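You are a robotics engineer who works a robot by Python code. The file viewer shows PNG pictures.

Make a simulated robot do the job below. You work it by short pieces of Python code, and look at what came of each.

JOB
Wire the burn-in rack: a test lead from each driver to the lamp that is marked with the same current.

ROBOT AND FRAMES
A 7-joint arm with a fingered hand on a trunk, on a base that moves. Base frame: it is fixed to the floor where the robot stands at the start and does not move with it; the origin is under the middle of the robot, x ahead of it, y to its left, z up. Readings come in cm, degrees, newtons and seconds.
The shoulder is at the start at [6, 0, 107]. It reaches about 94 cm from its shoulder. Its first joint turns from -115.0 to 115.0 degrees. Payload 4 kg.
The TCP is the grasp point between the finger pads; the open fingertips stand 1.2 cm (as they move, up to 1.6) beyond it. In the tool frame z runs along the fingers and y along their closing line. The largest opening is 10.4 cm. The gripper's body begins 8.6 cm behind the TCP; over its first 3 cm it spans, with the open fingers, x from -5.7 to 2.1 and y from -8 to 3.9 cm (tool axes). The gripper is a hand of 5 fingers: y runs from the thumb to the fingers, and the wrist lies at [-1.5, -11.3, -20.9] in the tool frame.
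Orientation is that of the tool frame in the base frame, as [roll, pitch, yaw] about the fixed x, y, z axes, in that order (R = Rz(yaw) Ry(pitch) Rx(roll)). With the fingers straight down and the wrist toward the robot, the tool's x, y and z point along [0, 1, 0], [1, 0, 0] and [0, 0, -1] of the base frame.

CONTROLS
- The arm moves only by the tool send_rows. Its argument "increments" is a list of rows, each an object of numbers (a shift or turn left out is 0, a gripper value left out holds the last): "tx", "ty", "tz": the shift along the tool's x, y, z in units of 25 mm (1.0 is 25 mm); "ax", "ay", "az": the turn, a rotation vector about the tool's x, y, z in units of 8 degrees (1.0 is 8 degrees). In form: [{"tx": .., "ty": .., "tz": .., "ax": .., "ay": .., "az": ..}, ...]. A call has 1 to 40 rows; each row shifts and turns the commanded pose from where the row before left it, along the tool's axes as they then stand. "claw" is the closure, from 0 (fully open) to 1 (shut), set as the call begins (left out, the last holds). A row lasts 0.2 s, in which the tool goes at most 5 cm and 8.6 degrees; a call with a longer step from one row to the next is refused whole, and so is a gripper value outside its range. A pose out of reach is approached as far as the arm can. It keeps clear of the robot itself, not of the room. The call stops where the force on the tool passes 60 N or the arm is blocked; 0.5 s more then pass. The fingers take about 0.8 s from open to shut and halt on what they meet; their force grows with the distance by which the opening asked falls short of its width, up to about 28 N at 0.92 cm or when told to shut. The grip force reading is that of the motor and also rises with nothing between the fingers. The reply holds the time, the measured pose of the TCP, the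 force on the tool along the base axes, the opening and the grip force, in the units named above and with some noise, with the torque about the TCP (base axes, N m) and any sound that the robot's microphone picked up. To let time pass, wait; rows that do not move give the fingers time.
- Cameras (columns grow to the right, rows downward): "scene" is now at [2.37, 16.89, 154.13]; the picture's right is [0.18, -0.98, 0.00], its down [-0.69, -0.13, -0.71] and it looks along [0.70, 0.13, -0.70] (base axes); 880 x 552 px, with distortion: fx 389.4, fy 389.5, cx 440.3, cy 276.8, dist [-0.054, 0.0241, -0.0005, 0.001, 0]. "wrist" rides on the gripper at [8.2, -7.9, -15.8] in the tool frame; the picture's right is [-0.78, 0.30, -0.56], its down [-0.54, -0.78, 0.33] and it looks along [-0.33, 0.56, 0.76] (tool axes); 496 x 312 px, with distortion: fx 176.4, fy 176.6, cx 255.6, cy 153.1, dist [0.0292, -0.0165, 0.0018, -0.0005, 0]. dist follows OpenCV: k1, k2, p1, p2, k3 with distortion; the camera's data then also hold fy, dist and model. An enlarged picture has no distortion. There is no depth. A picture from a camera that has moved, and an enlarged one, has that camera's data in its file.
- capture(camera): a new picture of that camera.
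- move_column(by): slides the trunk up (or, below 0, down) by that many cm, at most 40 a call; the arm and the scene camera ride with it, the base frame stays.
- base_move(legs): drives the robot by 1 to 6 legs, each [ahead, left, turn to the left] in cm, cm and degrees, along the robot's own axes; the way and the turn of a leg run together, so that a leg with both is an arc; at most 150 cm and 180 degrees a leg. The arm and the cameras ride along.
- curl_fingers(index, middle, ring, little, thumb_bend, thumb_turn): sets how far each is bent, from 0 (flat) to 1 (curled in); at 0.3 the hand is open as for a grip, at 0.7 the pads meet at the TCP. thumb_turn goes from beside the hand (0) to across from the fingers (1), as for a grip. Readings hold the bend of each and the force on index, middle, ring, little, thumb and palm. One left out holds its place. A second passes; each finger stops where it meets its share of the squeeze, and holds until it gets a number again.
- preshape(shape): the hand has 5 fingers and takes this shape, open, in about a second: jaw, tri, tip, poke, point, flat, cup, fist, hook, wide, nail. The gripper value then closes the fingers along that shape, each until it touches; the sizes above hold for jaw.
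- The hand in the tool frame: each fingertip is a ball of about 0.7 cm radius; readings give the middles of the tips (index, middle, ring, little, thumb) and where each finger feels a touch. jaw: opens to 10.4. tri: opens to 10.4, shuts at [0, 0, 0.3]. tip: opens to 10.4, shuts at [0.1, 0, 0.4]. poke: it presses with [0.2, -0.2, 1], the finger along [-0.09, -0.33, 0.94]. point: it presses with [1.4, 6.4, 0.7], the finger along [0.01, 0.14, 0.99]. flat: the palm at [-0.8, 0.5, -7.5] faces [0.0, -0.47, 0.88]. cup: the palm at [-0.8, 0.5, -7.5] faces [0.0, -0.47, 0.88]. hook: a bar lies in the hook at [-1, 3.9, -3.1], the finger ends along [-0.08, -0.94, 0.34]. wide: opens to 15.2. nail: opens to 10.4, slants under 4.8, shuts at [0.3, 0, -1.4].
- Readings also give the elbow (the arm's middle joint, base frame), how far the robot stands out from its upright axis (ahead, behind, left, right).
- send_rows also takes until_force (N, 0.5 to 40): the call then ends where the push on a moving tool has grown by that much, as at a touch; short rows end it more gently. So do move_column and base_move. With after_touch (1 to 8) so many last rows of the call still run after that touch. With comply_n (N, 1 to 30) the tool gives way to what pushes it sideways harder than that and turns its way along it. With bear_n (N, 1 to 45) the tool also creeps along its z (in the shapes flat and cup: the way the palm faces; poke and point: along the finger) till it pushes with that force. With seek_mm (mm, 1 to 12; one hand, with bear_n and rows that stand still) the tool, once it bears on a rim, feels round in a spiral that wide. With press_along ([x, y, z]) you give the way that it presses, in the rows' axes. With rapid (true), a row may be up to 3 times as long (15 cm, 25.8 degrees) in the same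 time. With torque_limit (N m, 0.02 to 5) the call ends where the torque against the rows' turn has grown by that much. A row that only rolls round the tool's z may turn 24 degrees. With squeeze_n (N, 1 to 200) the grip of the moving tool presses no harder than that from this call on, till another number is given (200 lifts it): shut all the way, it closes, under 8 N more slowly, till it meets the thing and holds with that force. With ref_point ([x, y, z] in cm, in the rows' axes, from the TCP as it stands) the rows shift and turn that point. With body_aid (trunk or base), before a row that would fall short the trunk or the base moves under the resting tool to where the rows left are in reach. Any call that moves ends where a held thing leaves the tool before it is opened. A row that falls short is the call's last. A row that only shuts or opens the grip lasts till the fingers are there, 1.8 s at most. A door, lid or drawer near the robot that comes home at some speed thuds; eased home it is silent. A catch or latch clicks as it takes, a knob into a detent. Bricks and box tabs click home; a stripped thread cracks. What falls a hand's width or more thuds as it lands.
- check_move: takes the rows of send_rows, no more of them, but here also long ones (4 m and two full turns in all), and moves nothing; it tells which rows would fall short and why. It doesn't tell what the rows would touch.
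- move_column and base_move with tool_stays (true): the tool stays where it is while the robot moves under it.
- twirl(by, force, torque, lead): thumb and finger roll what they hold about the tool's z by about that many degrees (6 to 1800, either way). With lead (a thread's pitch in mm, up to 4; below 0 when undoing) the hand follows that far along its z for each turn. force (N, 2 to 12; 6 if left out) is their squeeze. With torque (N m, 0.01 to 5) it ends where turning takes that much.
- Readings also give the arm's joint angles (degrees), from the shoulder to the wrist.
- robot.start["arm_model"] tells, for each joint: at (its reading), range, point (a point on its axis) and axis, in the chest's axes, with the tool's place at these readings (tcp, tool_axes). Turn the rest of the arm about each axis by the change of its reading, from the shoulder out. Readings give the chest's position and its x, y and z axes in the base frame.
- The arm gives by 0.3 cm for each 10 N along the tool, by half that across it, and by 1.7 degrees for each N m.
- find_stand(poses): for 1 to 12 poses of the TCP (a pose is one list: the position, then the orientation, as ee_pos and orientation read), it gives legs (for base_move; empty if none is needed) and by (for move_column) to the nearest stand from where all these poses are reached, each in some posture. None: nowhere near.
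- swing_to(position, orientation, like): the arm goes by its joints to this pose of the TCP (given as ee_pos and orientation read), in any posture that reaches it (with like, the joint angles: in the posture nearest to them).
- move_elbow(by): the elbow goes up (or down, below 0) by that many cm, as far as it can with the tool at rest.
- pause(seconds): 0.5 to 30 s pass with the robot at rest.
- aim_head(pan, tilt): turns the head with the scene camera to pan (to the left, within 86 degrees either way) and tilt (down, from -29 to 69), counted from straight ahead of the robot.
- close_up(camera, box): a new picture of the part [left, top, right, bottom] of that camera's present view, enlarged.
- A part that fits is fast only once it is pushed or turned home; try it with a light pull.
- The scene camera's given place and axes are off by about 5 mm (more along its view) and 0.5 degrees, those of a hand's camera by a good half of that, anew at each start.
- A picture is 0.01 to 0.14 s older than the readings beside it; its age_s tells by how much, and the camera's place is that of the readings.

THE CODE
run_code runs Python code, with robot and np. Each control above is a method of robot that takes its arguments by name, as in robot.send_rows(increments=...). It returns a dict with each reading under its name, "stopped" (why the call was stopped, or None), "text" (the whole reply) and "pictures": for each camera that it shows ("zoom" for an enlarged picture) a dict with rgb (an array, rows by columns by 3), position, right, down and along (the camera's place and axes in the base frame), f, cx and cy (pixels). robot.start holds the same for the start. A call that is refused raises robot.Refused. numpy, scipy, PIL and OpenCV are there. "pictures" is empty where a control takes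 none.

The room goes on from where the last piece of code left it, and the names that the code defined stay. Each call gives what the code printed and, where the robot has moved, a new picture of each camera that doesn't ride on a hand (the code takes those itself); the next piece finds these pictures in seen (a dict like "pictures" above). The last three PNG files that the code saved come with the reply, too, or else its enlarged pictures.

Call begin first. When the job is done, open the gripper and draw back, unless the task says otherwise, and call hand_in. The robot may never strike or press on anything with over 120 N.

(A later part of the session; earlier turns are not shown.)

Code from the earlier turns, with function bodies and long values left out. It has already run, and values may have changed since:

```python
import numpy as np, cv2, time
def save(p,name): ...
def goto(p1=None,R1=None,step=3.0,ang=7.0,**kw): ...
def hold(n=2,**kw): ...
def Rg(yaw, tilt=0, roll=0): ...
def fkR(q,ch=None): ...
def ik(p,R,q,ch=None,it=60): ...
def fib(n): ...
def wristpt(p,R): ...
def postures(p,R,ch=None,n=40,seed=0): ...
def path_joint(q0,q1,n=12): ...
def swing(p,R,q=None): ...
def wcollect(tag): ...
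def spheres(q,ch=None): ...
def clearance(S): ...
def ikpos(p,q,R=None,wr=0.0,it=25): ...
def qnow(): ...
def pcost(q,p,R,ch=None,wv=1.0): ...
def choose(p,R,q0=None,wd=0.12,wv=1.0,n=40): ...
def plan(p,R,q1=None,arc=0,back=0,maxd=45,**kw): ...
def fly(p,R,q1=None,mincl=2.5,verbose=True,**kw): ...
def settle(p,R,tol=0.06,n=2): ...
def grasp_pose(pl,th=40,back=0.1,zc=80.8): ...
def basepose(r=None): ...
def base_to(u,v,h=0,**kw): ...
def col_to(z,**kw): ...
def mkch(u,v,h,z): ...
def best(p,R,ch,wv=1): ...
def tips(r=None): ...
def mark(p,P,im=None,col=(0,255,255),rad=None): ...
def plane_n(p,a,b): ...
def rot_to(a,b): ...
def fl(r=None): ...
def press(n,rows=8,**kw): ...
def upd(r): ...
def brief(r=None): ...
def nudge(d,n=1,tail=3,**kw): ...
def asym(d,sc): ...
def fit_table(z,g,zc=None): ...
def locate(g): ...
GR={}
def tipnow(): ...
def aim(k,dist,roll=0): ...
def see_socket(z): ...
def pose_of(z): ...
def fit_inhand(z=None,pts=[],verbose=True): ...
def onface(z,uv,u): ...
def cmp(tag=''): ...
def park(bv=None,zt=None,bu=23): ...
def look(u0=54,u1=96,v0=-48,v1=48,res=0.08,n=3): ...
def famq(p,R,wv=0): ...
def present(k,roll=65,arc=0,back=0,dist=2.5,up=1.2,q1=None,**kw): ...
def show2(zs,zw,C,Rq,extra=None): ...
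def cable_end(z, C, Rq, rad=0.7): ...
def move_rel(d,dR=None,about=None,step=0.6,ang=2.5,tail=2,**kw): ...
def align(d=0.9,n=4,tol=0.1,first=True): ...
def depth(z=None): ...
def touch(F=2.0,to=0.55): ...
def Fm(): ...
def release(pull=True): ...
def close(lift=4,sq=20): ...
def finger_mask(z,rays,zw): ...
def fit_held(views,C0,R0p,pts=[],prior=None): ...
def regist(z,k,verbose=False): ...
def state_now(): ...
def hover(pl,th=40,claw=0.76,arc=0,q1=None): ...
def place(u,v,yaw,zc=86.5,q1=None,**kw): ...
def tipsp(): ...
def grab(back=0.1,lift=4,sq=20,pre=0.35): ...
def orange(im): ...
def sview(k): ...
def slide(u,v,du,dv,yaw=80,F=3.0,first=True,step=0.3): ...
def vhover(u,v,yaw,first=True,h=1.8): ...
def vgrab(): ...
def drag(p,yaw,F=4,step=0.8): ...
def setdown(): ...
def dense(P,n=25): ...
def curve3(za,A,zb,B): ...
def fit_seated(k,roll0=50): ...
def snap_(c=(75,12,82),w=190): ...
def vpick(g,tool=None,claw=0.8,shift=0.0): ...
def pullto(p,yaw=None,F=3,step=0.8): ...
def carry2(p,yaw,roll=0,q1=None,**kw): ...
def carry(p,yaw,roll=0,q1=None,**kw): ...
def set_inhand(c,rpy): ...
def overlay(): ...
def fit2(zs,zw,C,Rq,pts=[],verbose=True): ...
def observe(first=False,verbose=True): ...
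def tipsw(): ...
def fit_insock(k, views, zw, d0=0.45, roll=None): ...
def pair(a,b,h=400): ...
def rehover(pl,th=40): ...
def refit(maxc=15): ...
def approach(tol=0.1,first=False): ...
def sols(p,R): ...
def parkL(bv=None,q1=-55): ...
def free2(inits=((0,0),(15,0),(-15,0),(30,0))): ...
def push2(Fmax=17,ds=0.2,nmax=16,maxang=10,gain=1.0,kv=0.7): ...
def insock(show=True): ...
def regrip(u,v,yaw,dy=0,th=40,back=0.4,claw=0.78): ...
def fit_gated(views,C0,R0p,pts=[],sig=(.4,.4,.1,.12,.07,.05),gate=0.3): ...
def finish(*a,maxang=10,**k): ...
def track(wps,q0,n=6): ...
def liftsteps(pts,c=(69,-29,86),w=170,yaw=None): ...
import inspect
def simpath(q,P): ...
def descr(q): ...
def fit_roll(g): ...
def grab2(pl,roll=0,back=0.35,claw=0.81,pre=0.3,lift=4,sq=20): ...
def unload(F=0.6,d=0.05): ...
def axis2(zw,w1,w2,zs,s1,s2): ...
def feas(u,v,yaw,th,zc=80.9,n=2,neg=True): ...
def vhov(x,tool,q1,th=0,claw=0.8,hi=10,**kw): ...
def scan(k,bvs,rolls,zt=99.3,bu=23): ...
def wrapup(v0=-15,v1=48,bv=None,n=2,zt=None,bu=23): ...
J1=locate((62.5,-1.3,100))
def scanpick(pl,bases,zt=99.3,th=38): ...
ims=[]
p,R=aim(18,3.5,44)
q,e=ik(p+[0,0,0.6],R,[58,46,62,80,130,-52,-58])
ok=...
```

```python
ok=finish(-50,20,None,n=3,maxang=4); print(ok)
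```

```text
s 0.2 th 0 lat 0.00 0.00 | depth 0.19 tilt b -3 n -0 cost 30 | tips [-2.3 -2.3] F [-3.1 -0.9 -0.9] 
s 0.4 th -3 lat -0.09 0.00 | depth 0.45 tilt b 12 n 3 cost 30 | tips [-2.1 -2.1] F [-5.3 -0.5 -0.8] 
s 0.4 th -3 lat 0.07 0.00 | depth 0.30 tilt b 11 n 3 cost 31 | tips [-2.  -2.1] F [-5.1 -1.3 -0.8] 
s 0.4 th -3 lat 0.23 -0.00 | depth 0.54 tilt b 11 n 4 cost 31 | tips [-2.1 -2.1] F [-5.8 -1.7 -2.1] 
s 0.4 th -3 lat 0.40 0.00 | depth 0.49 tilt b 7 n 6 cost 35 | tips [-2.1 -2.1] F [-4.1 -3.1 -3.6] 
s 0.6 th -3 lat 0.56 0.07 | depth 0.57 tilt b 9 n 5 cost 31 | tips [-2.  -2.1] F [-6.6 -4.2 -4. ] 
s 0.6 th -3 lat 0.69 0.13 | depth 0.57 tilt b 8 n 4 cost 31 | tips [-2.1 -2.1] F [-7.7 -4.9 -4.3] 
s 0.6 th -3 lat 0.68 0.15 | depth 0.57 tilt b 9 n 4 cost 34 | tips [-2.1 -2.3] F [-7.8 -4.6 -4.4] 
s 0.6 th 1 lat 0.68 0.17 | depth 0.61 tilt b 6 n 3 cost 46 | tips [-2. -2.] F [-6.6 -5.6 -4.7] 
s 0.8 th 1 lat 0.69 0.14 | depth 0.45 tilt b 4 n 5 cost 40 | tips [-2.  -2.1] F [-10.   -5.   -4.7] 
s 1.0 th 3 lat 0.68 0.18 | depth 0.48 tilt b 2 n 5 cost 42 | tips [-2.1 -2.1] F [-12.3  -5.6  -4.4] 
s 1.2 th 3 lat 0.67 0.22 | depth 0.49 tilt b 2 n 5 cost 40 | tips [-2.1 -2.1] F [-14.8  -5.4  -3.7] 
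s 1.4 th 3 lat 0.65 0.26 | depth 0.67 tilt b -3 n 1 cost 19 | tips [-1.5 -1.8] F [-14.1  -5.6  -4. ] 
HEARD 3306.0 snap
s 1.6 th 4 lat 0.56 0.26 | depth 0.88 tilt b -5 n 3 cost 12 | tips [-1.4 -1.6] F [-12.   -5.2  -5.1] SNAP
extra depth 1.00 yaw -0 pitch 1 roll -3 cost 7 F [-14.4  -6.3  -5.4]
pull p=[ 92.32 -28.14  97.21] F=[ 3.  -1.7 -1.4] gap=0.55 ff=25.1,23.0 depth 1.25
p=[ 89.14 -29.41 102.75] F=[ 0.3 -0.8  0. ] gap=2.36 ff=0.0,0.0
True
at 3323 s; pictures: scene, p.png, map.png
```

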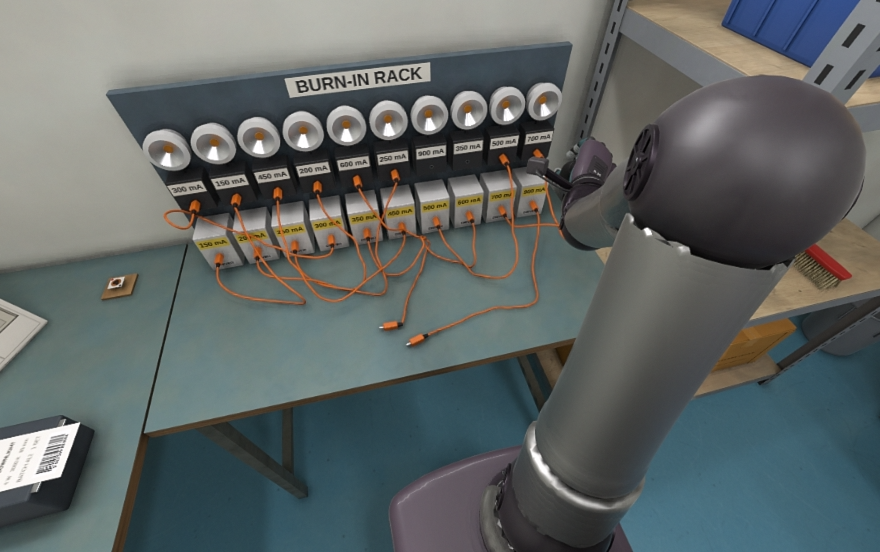

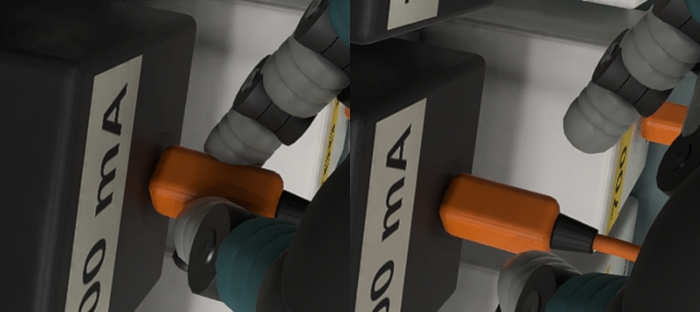

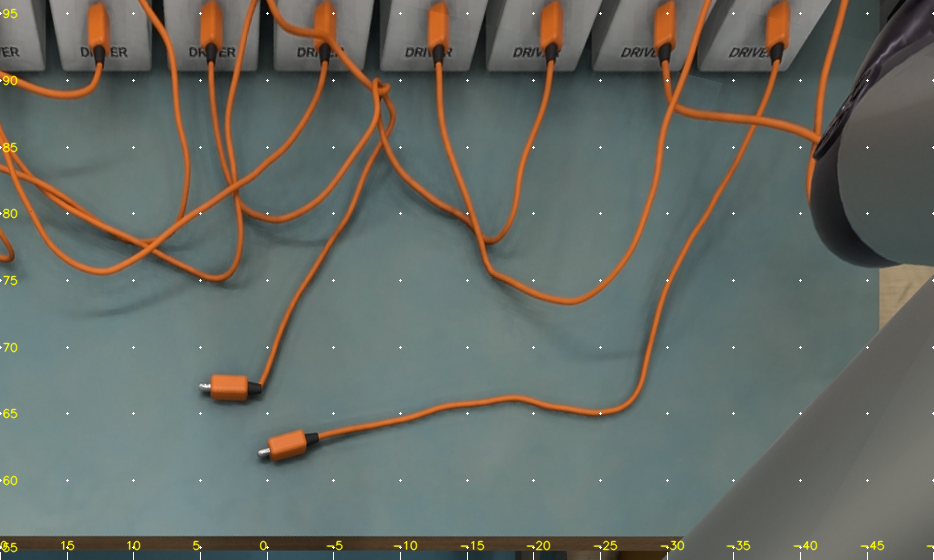

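```python
src=inspect.getsource(push2).replace("        lat+=dl;","        Fl=F*[0,1,1]\n        if np.linalg.norm(Fl)>3.5 and dl@Fl<0: dl=dl*0; tb=0\n        lat+=dl;")
exec(src)
J1=locate(J1); Y2=locate((66.9,2.8,89))
scanpick(J1,[(15,-10),(10,-10),(10,-18),(5,-10),(10,0)])
scanpick(Y2,[(15,-10),(10,-10)])
GR['th']=38; set_inhand([0.8,0.1,-0.6],[0,-3,3]); scan(16,(3,-3,-10),(45,55)); GR.pop('C_t');
```

```text
locate [ 62.55  -1.52 105.38] 0.96
locate [66.88  2.83 87.51] 1.0
(15, -10) [([58, 51, 53, 119, 45, 15, -67], 3.5, 79), ([57, 51, 53, 119, 46, 16, -68], 3.5, 78), ([51, 45, 44, 119, 63, 21, -81], 3.5, 54)]
(10, -10) [([47, 50, 45, 109, 49, 21, -66], 3.5, 55), ([49, 51, 48, 109, 43, 20, -62], 3.5, 61), ([43, 47, 39, 109, 58, 25, -73], 3.5, 40)]
(10, -18) [([41, 53, 51, 111, 53, 9, -66], 3.5, 104), ([42, 54, 53, 111, 47, 8, -61], 3.5, 107), ([35, 48, 43, 111, 72, 15, -81], 3.5, 80)]
(5, -10) [([38, 51, 37, 99, 50, 27, -63], 3.5, 33), ([41, 53, 42, 99, 41, 24, -57], 3.5, 43), ([35, 49, 32, 99, 55, 29, -66], 3.5, 24)]
(10, 0) [([54, 50, 39, 102, 41, 35, -65], 3.5, 1), ([56, 51, 41, 102, 37, 34, -63], 3.5, 5), ([51, 48, 34, 102, 47, 37, -69], 3.5, 0)]
(15, -10) [([56, 63, 67, 122, 43, -17, -55], 3.5, 78), ([57, 66, 70, 122, 49, -20, -63], 3.5, 68), ([59, 72, 74, 122, 55, -25, -74], 3.5, 47)]
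(10, -10) [([49, 61, 62, 112, 50, -11, -59], 3.5, 97), ([49, 61, 62, 112, 51, -11, -61], 3.5, 95), ([53, 69, 70, 112, 64, -19, -80], 3.5, 64)]
3 45 [([50, 46, 53, 72, 145, -54, -63], 2.6, 52), ([55, 51, 66, 72, 132, -58, -57], 2.6, 0), ([44, 41, 41, 72, 157, -51, -70], 2.6, 101)]
3 55 [([54, 51, 59, 70, 150, -56, -67], 1.8, 73), ([58, 57, 70, 70, 137, -60, -60], 1.8, 21), ([49, 46, 47, 70, 163, -54, -73], 1.8, 123)]
-3 45 [([45, 42, 52, 77, 144, -51, -56], 2.6, 48), ([50, 48, 65, 77, 131, -56, -49], 2.6, 0), ([38, 38, 39, 77, 157, -48, -63], 2.6, 99)]
-3 55 [([50, 47, 58, 75, 150, -52, -60], 1.8, 71), ([54, 53, 70, 75, 136, -56, -53], 1.8, 18), ([45, 42, 46, 75, 162, -50, -67], 1.8, 122)]
-10 45 [([38, 40, 51, 80, 143, -50, -47], 2.6, 43), ([44, 46, 64, 80, 130, -55, -40], 2.6, 0), ([30, 35, 37, 80, 155, -47, -54], 2.6, 93)]
-10 55 [([44, 44, 56, 79, 149, -49, -51], 1.8, 68), ([49, 50, 68, 79, 135, -53, -44], 1.8, 13), ([38, 39, 44, 79, 162, -46, -59], 1.8, 120)]
at 3323 s; pictures: 4548_zoom.png, 4550_zoom.png
```

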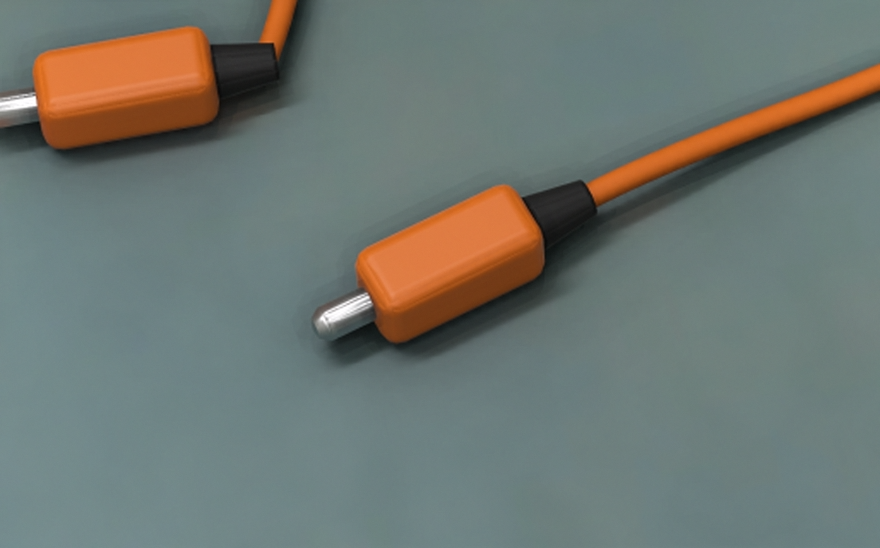

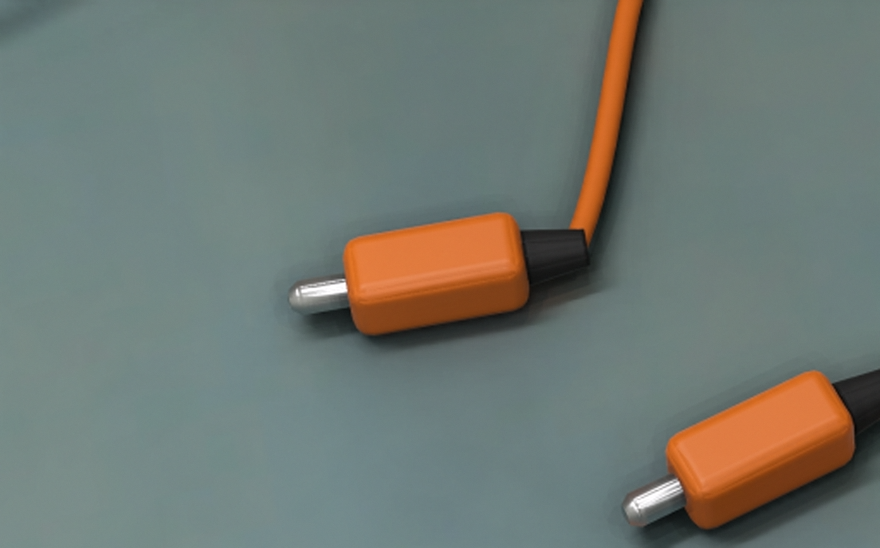

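```python
print(base_to(12,-6)); upd(robot.aim_head(pan=-8,tilt=48))
J1=locate(J1)
hover(J1,38,claw=0.78,q1=[50,42,44,108,42,30,-58])
grab(back=0.35); im=refit(); print(GR['cost'])
```

```text
[12.49 -5.77  0.55]
locate [ 62.56  -1.53 104.97] 0.95
fly 2 clear 7.7 low 87.7 [ 56.  34.  47. 111.  45.  35. -55.]
wrist fit [62.5  -1.7  94.44] 0.31 d [ -0.06  -0.17 -10.53] [ 56.  46.  46. 112.  45.  26. -65.]
Traceback (most recent call last):
  File "code308", line 3, in <module>
    hover(J1,38,claw=0.78,q1=[50,42,44,108,42,30,-58])
    ~~~~~^^^^^^^^^^^^^^^^^^^^^^^^^^^^^^^^^^^^^^^^^^^^^
  File "code64", line 12, in hover
    if not good: save({'rgb':GR['im0']},'w.png'); raise Exception('plug not where expected')
                                                  ^^^^^^^^^^^^^^^^^^^^^^^^^^^^^^^^^^^^^^^^^^
Exception: plug not where expected
at 3333 s; pictures: scene, w.png
```

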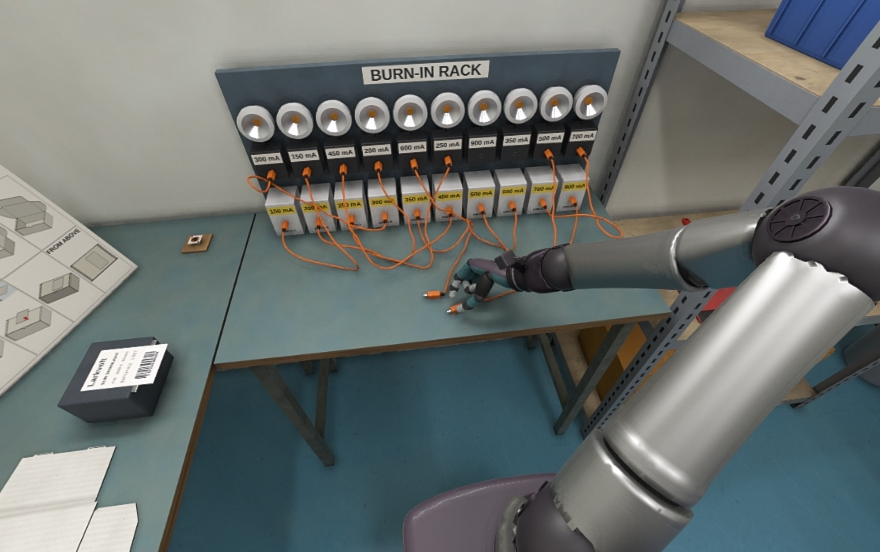

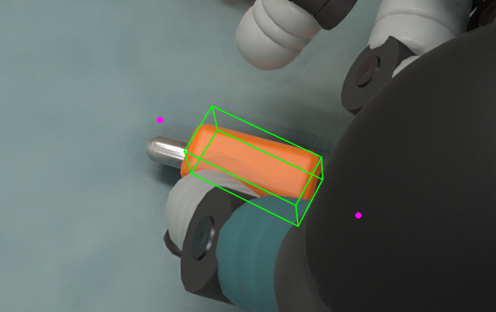

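```python
GR['pl']=J1+[-0.15,-0.05,0]
grab(back=0.35); im=refit(); print(GR['cost'])
```

```text
touch p=[62.48 -2.07 81.32] F=[-0.2  0.   0.4] gap=2.16 ff=0.0,0.3
pre p=[62.8  -2.1  81.22] F=[-0.   0.1  2.7] gap=2.59 ff=0.3,1.4 [ 0.16 -1.81 -0.2   0.32  1.89 -0.17]
closed p=[62.8  -2.12 81.19] F=[0.  0.2 1.9] gap=0.72 ff=10.4,12.0
in hand [ 0.57  0.12 -0.59] rpy [ 0. -0.  7.] cost 5 mid [ 0.48  0.08 -0.16] lag [-0.11  0.01 -0.14]
[ 0.68 -1.03 -0.13  0.28  1.19 -0.19]
in hand [ 0.53  0.1  -0.66] rpy [-2. -0.  4.] cost 3 mid [ 0.31  0.06 -0.25] lag [-0.02 -0.04 -0.01]
lifted p=[62.57 -1.95 85.17] F=[ 0.  -0.1  0.1] gap=0.84 ff=8.8,8.8 [ 0.34 -1.07 -0.32  0.28  1.19 -0.19]
in hand [ 0.53  0.12 -0.66] rpy [-1. -0.  3.] cost 3 mid [ 0.31  0.06 -0.25] lag [-0.02 -0.04 -0.01]
3.0095468369791574
at 3344 s; pictures: scene, g.png
```

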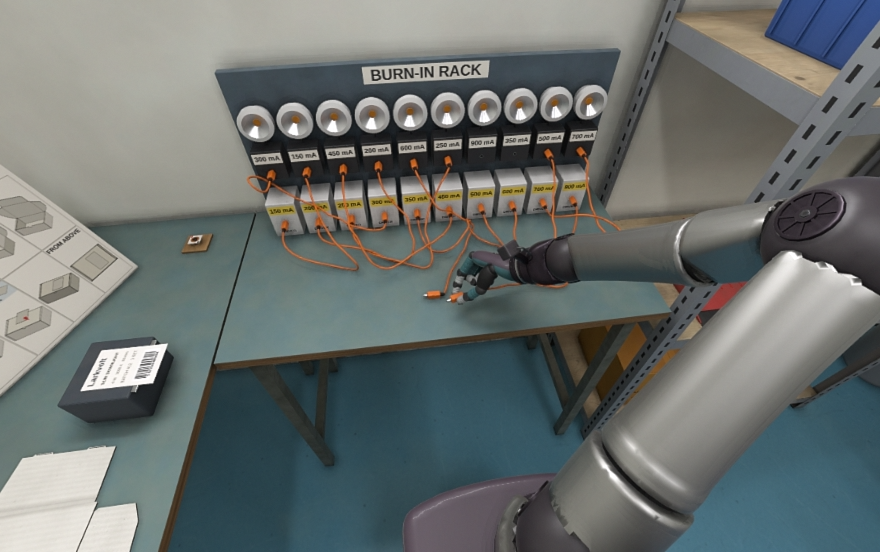

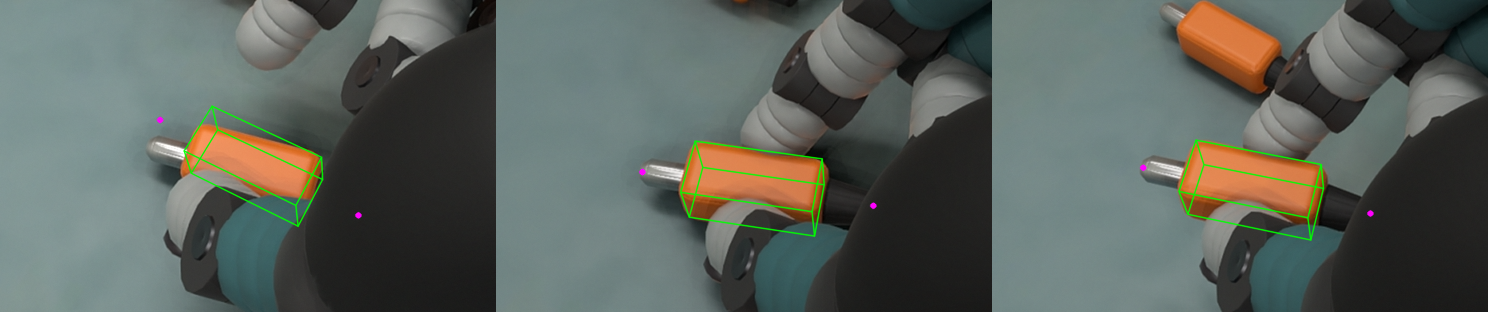

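```python
hold(3,claw=1.0,squeeze_n=26); ims=[]
Qs=[([65,-2.5,88],[56,36,50,118,48,8,-52]),([68,-4,91],[56,32,56,120,62,-10,-45]),([73,-6.5,94],[56,32,62,112,92,-26,-45])]
for p,q in Qs:
    q=ikpos(np.array(p,float),np.array(q,float)); print(np.round(q),descr(q))
    pp,R,_=fkR(q); fly(pp,R,q,verbose=False); refit(8)
ims.append(snap_((72,-15,82),230))
R=Rg(18,38,30); p=np.array([79,-10,96.]); q,e=ik(p,R,[55,38,64,95,118,-42,-50]); fly(p,R,q,maxd=20); print(brief())
print(base_to(23,-6,tool_stays=True),brief(),np.round(qnow())); im=refit(8)
ims.append(snap_((72,-15,82),230))
save({'rgb':np.hstack(ims)},'w.png')
```

```text
[ 57.  31.  53. 118.  48.   8. -52.] p [65.  -2.5 88. ] yaw 92 pitch -11  z [ 0.04  0.46 -0.89] cl 6.7
in hand [ 0.56  0.12 -0.66] rpy [ 6. -0.  1.] cost 6 mid [ 0.31  0.06 -0.25] lag [ 0.09 -0.05 -0.09]
[ 57.  27.  59. 120.  62. -10. -45.] p [68. -4. 91.] yaw 67 pitch -9  z [ 0.25  0.43 -0.87] cl 9.7
in hand [ 0.59  0.04 -0.65] rpy [-2.  0.  6.] cost 11 mid [ 0.31  0.06 -0.25] lag [0.15 0.01 0.11]
[ 55.  32.  63. 111.  92. -26. -45.] p [73.  -6.5 94. ] yaw 40 pitch 2  z [ 0.43  0.49 -0.76] cl 12.8
in hand [ 0.59  0.14 -0.62] rpy [ 5. -0.  1.] cost 5 mid [ 0.4   0.14 -0.2 ] lag [ 0.05  0.21 -0.07]
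fly 2 clear 12.3 low 93.0 [ 51.  44.  66.  89. 121. -46. -56.]
p=[ 79.07 -10.03  96.1 ] F=[-0.1  0.6 -0.2] gap=0.76 ff=11.0,10.9
[22.51 -5.97  0.45] p=[ 79.06 -10.    96.14] F=[ 0.1 -0.5  0.2] gap=0.76 ff=11.0,10.9 [ 71.  32.  78. 110. 125. -39. -53.]
in hand [ 0.62  0.08 -0.62] rpy [-2.  0.  6.] cost 7 mid [ 0.4   0.14 -0.2 ] lag [ 0.    0.11 -0.11]
at 3355 s; pictures: scene, w.png
```

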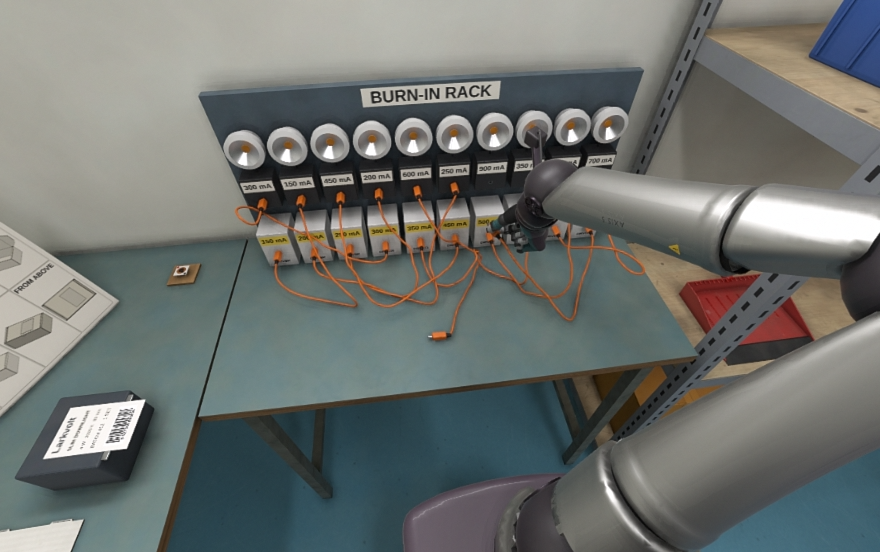

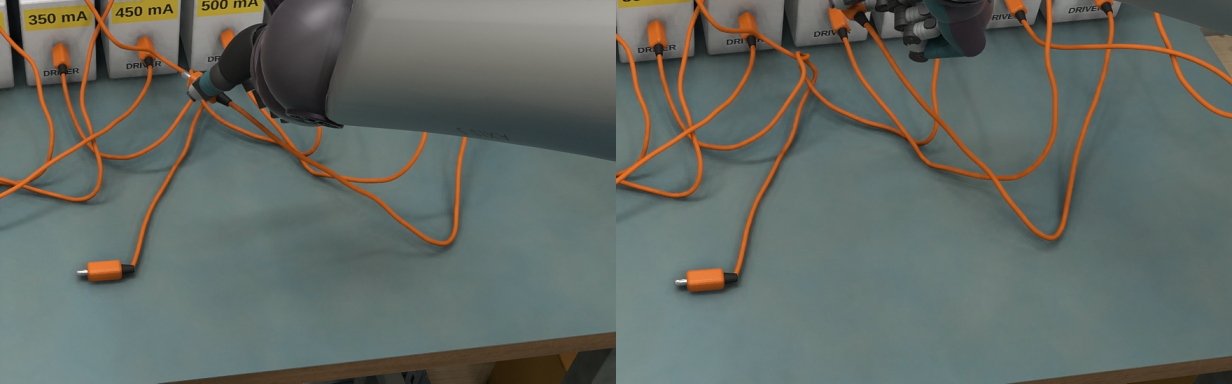

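```python
upd(robot.aim_head(pan=-15,tilt=38))
p,R=aim(16,3.5,50); q,e=ik(p+[0,0,0.6],R,[54,46,68,86,132,-50,-44]); print(np.round(q),e)
present(16,roll=50,mincl=2,dist=3.5,up=0.6,q1=q)
T,a=observe(False); save({'rgb':GR['ima']},'w.png')
```

```text
[ 57.  43.  69.  88. 135. -52. -40.] 1.2716296907763539e-05
fly 1 clear 5.1 low 95.3 [ 57.  43.  69.  88. 135. -52. -40.]
p=[ 87.74 -12.34  97.63] F=[-0.1 -0.9 -1. ] gap=0.59 ff=11.2,11.1
hand [ 0.55  0.23 -0.62] [-1.  0.  4.] cost 21 [0.63, 0.84, -0.006] | tip-soc [-3.59  0.04  0.75] axis [ 1.   -0.02 -0.03]
at 3357 s; pictures: scene, w.png
```

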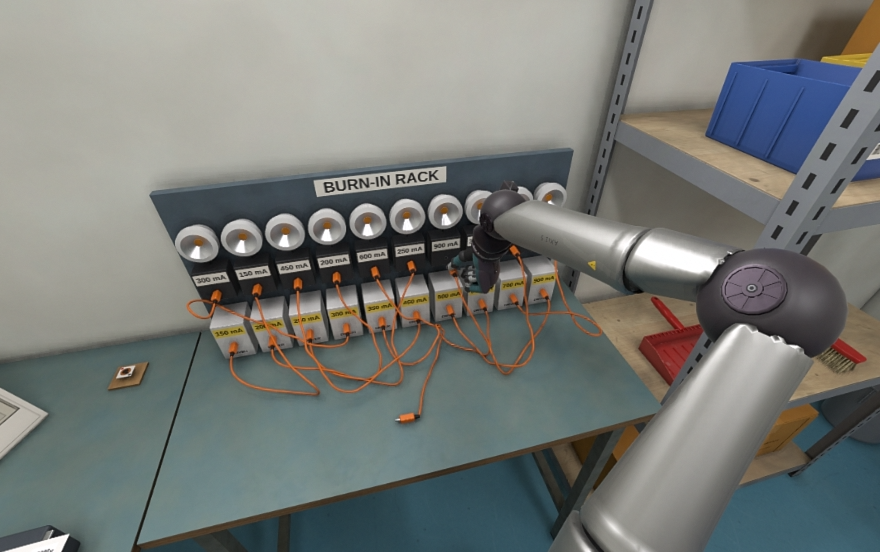

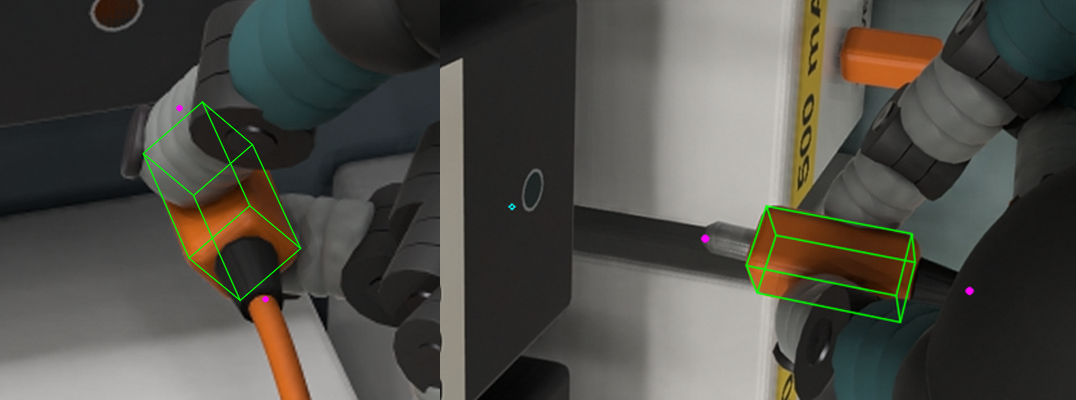

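```python
ok=approach()
if not ok: ok=approach()
print(ok,np.round(qnow()),np.round(clearance(spheres(qnow()))[6:],1))
```

```text
hand [ 0.55  0.23 -0.63] [-1.  1.  4.] cost 21 [0.62, 0.84, -0.005] | tip-soc [-3.58  0.03  0.74] axis [ 1.   -0.02 -0.03]
hand [ 0.58  0.21 -0.66] [-5. -2.  5.] cost 29 [0.46, 0.85, 0.009] | tip-soc [-0.75 -0.13  0.05] axis [ 1.   -0.04  0.02]
hand [ 0.63  0.15 -0.66] [-6. -3.  7.] cost 48 [0.31, 0.8, 0.015] | tip-soc [-0.68 -0.11  0.17] axis [ 1.   -0.04  0.05]
hand [ 0.64  0.14 -0.59] [-1.  1.  7.] cost 44 [0.37, 0.82, 0.003] | tip-soc [-0.93  0.33 -0.05] axis [1.   0.02 0.  ]
hand [ 0.64  0.14 -0.59] [-1.  1.  7.] cost 44 [0.37, 0.82, 0.004] | tip-soc [-0.92  0.3  -0.04] axis [1.   0.02 0.01]
hand [ 0.65  0.16 -0.64] [-2. -2.  5.] cost 27 [0.49, 0.85, 0.012] | tip-soc [-0.95 -0.24 -0.11] axis [ 1.   -0.05  0.01]
hand [ 0.65  0.13 -0.61] [-2. -1.  6.] cost 44 [0.37, 0.82, 0.008] | tip-soc [-0.77  0.1   0.11] axis [ 1.   -0.01  0.02]
hand [ 0.65  0.18 -0.62] [-2. -2.  4.] cost 23 [0.55, 0.9, 0.012] | tip-soc [-1.09 -0.13 -0.03] axis [ 1.   -0.06  0.  ]
touch depth 0.33 stopped p=[ 91.32 -12.15  96.74] F=[-0.2  0.2 -0.8] gap=0.75 ff=11.3,11.5
True [ 50.  48.  66.  80. 132. -54. -40.] [ 5.8  7.2  8.7 10.5  3.2  7.7 17.7 23.3 20.7 18.2 17.3 27.6 29.2 22.9]
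at 3373 s; pictures: scene, w.png
```

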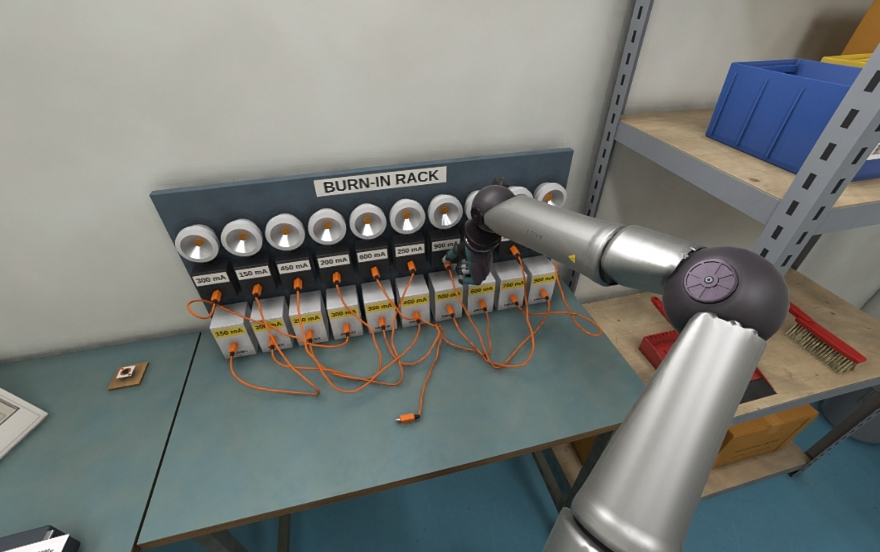

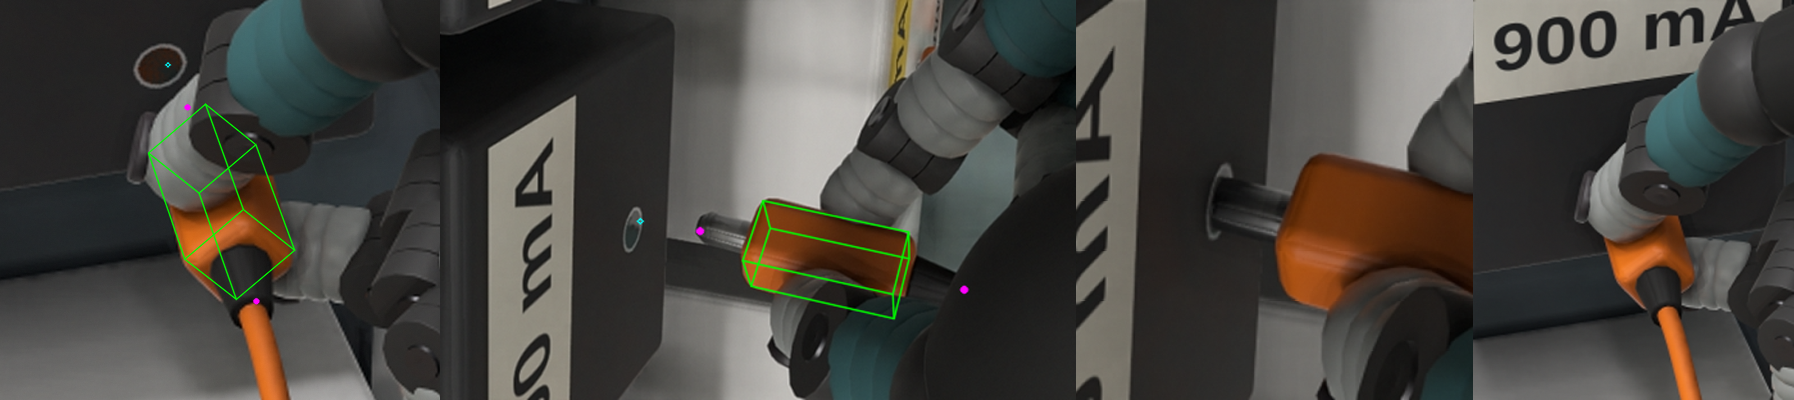

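```python
ok=finish(-50,20,None,n=3,maxang=3); print(ok)
```

```text
s 0.2 th 0 lat 0.00 0.00 | depth 0.30 tilt b -2 n -4 cost 17 | tips [-2.5 -2.3] F [-2.9  0.7  0.5] 
s 0.4 th 3 lat -0.04 0.00 | depth 0.56 tilt b -7 n -6 cost 34 | tips [-2.3 -2.1] F [-5.3  0.4  1.2] 
s 0.4 th 3 lat -0.21 -0.07 | depth 0.38 tilt b -8 n -1 cost 20 | tips [-2.4 -2.2] F [-5.4  1.   0.6] 
s 0.4 th 3 lat -0.37 -0.07 | depth 0.46 tilt b 1 n 0 cost 21 | tips [-2.3 -2.2] F [-5.   1.5  1.5] 
s 0.6 th 3 lat -0.37 -0.07 | depth 0.54 tilt b 4 n -2 cost 22 | tips [-2.2 -2. ] F [-7.5  1.5  2.2] 
s 0.8 th 3 lat -0.26 -0.07 | depth 0.73 tilt b -4 n -2 cost 48 | tips [-2.1 -2. ] F [-9.1  1.1  1.4] 
s 1.0 th 3 lat -0.38 -0.07 | depth 0.67 tilt b 3 n 0 cost 25 | tips [-2.  -1.8] F [-12.1   2.1   3.5] 
HEARD 3380.2 snap
s 1.2 th 3 lat -0.31 -0.07 | depth 1.10 tilt b -2 n 1 cost 57 | tips [-1.7 -1.5] F [-8.8  2.4  3.8] SNAP
extra depth 1.05 yaw 9 pitch -10 roll -4 cost 41 F [-12.7   2.5   4.4]
pull p=[ 92.08 -12.21  96.87] F=[ 2.6  0.2 -0.4] gap=0.66 ff=24.5,24.5 depth 1.08
p=[ 88.54 -14.   102.58] F=[-0.2 -0.4 -0.2] gap=2.51 ff=0.0,0.0
True
at 3399 s; pictures: scene, p.png, map.png
```

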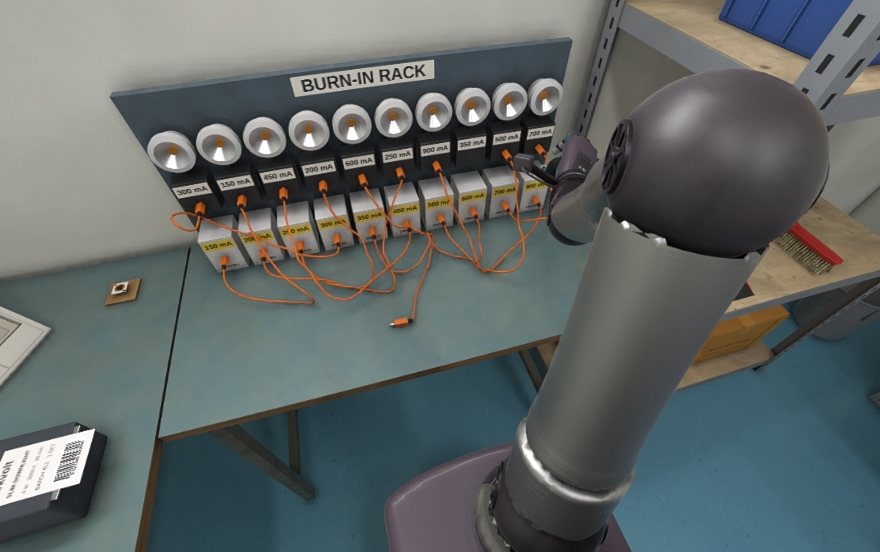

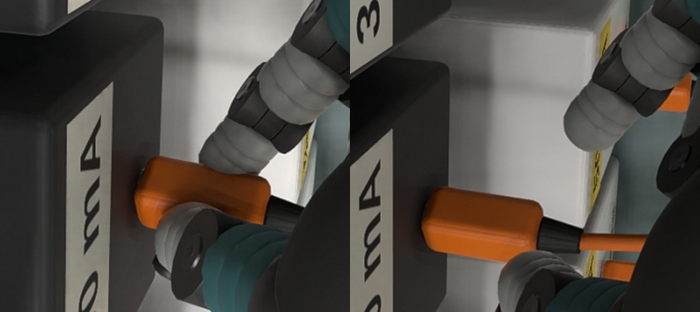

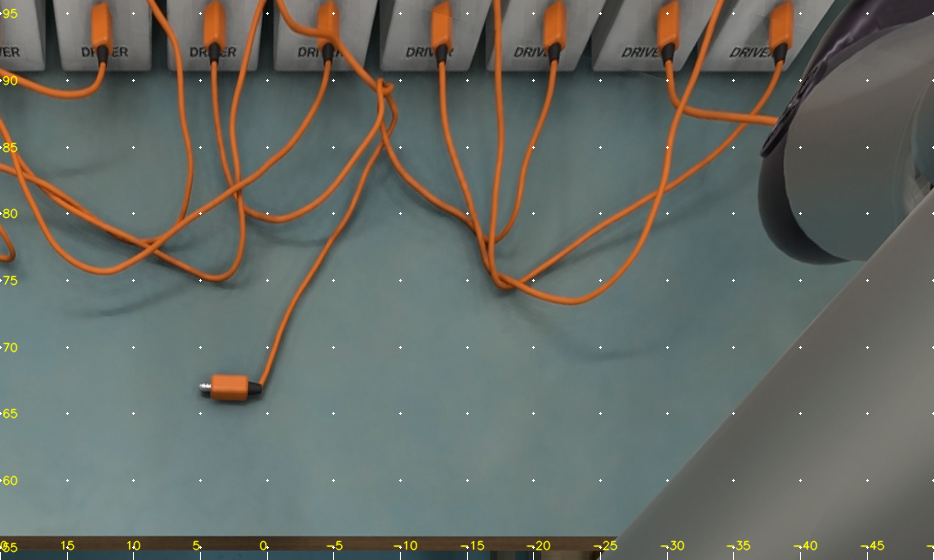

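```python
print(base_to(15,-8)); upd(robot.aim_head(pan=-5,tilt=48))
Y2=locate(Y2)
try:
    hover(Y2,38,claw=0.78,q1=[57,56,70,121,55,-12,-62])
except Exception as e: print(e)
save({'rgb':GR['im0']},'w.png')
```

```text
[15.05 -7.92  0.75]
locate [66.88  2.81 88.63] 0.98
fly 3 clear 8.6 low 88.6 [ 54.  32.  58. 120.  68.   9. -60.]
wrist fit [66.86  2.72 89.14] 0.66 d [-0.03 -0.09  0.5 ] [ 60.  58.  68. 121.  58. -11. -69.]
at 3409 s; pictures: scene, w.png
```

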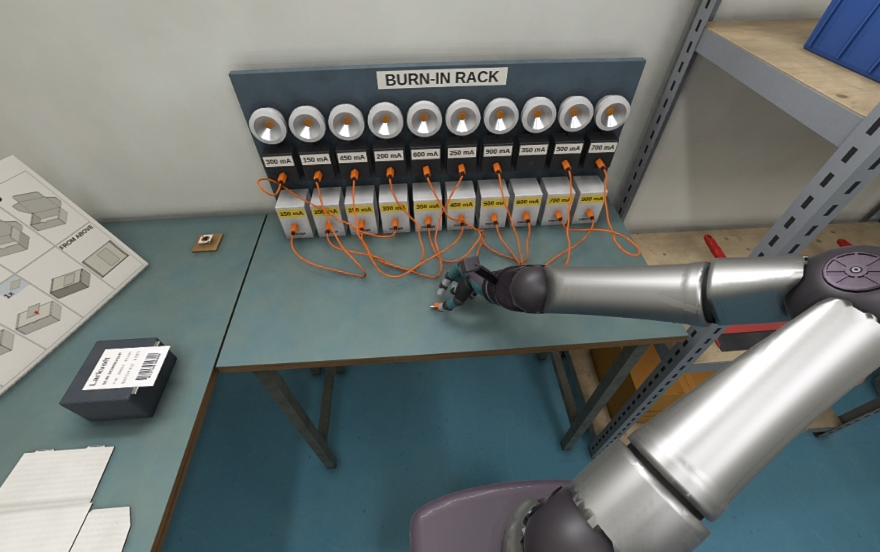

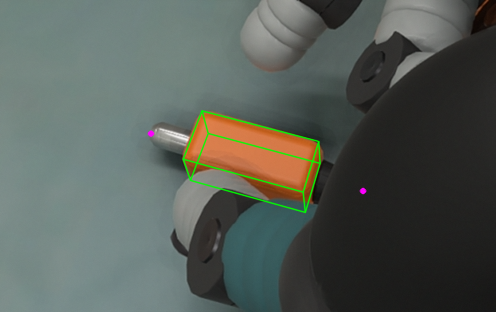

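```python
grab(back=0.35); im=refit(); print(GR['cost'])
hold(3,claw=1.0,squeeze_n=26)
r=goto([68.5,0,92],None,step=0.8,until_force=2.5); hold(2); print(brief(),np.round(qnow())); im=refit(8)
save({'rgb':pair(im,snap_((76,-5,85),200))},'w.png')
```

```text
touch p=[67.09  2.26 81.24] F=[-0.2  0.1 -0. ] gap=2.22 ff=1.1,0.2 stop=stopped in row 2: the held thing left the tool; the commande
pre p=[67.09  2.28 81.22] F=[-0.5 -1.3  4.2] gap=2.27 ff=1.6,3.1 [ 0.23 -1.79 -0.33  0.24  2.02 -0.13]
closed p=[67.08  2.27 81.19] F=[0.  0.1 2.4] gap=0.52 ff=22.1,19.9
in hand [ 0.54  0.2  -0.59] rpy [-2.  0.  5.] cost 4 mid [ 0.28  0.17 -0.23] lag [-0.16 -0.11 -0.08]
[ 0.3  -0.88 -0.32  0.25  1.23 -0.13]
in hand [ 0.51  0.23 -0.64] rpy [-4. -0.  4.] cost 4 mid [ 0.28  0.19 -0.28] lag [-0.04  0.08 -0.03]
lifted p=[67.07  2.23 85.45] F=[-0.3  0.   0.3] gap=0.48 ff=9.2,9.2 [ 0.41 -0.96 -0.29  0.16  1.34 -0.27]
in hand [ 0.5   0.24 -0.64] rpy [-4. -0.  4.] cost 4 mid [ 0.28  0.19 -0.28] lag [-0.04  0.08 -0.03]
3.936883356859167
p=[68.47  0.04 91.74] F=[ 0.3 -0.   0.4] gap=0.47 ff=11.8,11.6 [ 51.  27.  49. 116.  62.  18. -52.]
in hand [ 0.55  0.22 -0.6 ] rpy [-2. -0.  3.] cost 5 mid [ 0.37  0.19 -0.23] lag [-0.02  0.07  0.05]
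at 3424 s; pictures: scene, g.png, w.png
```

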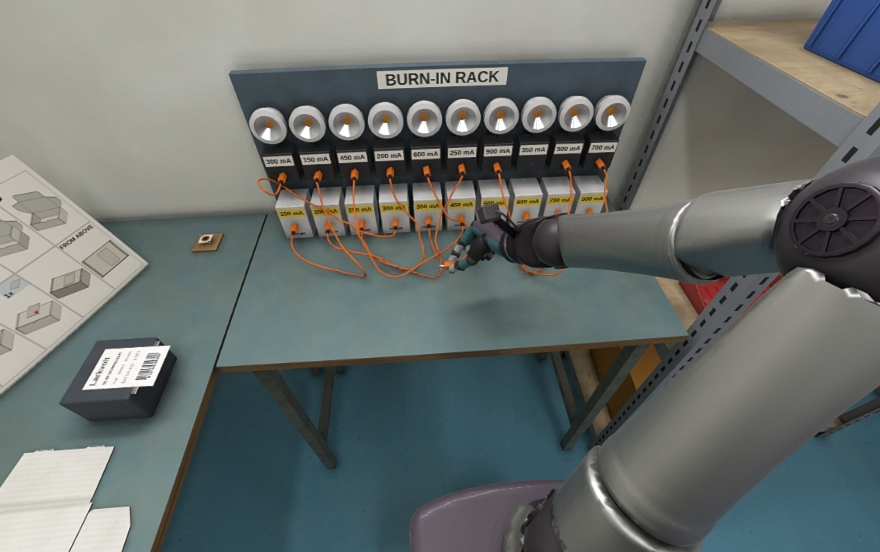

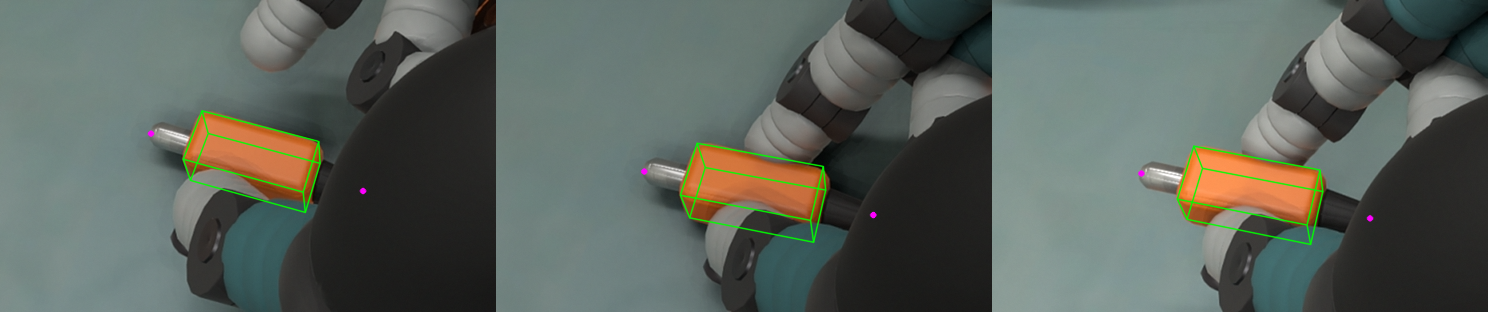

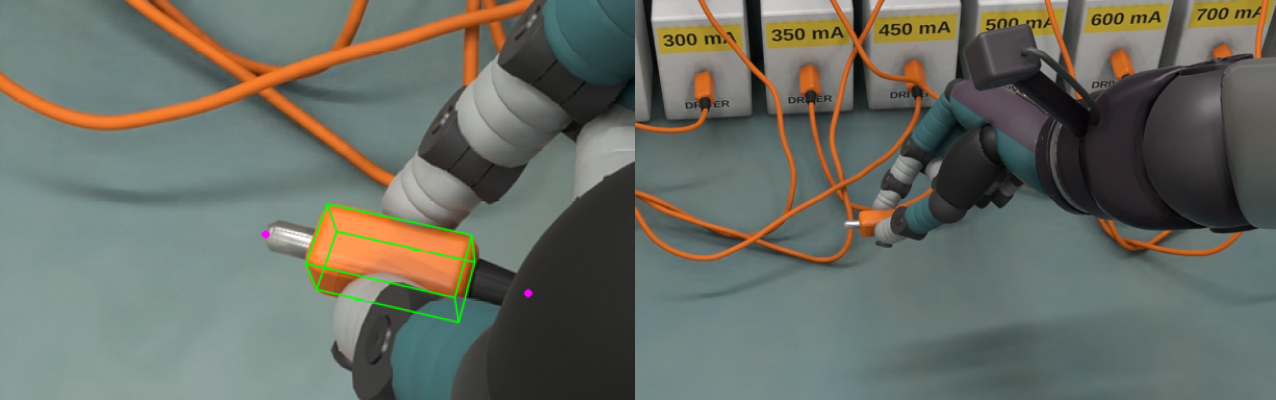

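```python
r=goto([73,-2,98],None,step=0.8,until_force=2.5); hold(1); print(brief(),np.round(qnow())); refit(8); ims=[]
Qs=[([77,-4,100.5],[46,22,52,104,58,14,-45]),([79,-6,101],[48,20,56,106,72,-10,-48]),([80,-9,101],[52,26,62,102,100,-26,-52])]
for p,q in Qs:
    q=ikpos(np.array(p,float),np.array(q,float)); print(np.round(q),descr(q))
    pp,R,_=fkR(q); fly(pp,R,q,verbose=False); im=refit(8); print(brief())
    ims.append(snap_((80,-7,92),170))
save({'rgb':np.hstack(ims)},'w.png')
```

```text
p=[72.93 -2.03 97.91] F=[-0.3 -0.   0.7] gap=0.46 ff=11.9,11.9 [ 42.  23.  38. 104.  48.  30. -33.]
in hand [ 0.54  0.21 -0.6 ] rpy [-4. -0.  4.] cost 6 mid [ 0.37  0.19 -0.23] lag [-0.09  0.13  0.04]
[ 49.  24.  48. 105.  58.  14. -45.] p [ 77.   -4.  100.5] yaw 84 pitch -3  z [ 0.25  0.54 -0.8 ] cl 13.9
in hand [ 0.58  0.11 -0.59] rpy [ 7. -0.  7.] cost 8 mid [ 0.36  0.1  -0.23] lag [-0.09 -0.07  0.01]
p=[ 77.09  -4.05 100.48] F=[ 0.9 -0.1 -0.7] gap=0.38 ff=12.1,12.1
[ 49.  23.  54. 108.  72. -10. -48.] p [ 79.  -6. 101.] yaw 64 pitch -4  z [ 0.44  0.41 -0.8 ] cl 12.9
in hand [ 0.61  0.17 -0.59] rpy [ 2. -0.  0.] cost 4 mid [ 0.39  0.12 -0.21] lag [-0.01  0.06 -0.01]
p=[ 79.01  -5.97 101.02] F=[-0.5  0.7  0.9] gap=0.38 ff=11.9,11.9
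[ 52.  28.  61. 103. 100. -26. -52.] p [ 80.  -9. 101.] yaw 38 pitch 6  z [ 0.51  0.46 -0.72] cl 12.7
in hand [ 0.57  0.19 -0.58] rpy [-0. -0.  2.] cost 5 mid [ 0.39  0.11 -0.21] lag [-0.02  0.06  0.01]
p=[ 80.05  -8.91 100.97] F=[ 0.9  0.9 -0.7] gap=0.37 ff=11.8,11.7
at 3432 s; pictures: scene, w.png
```

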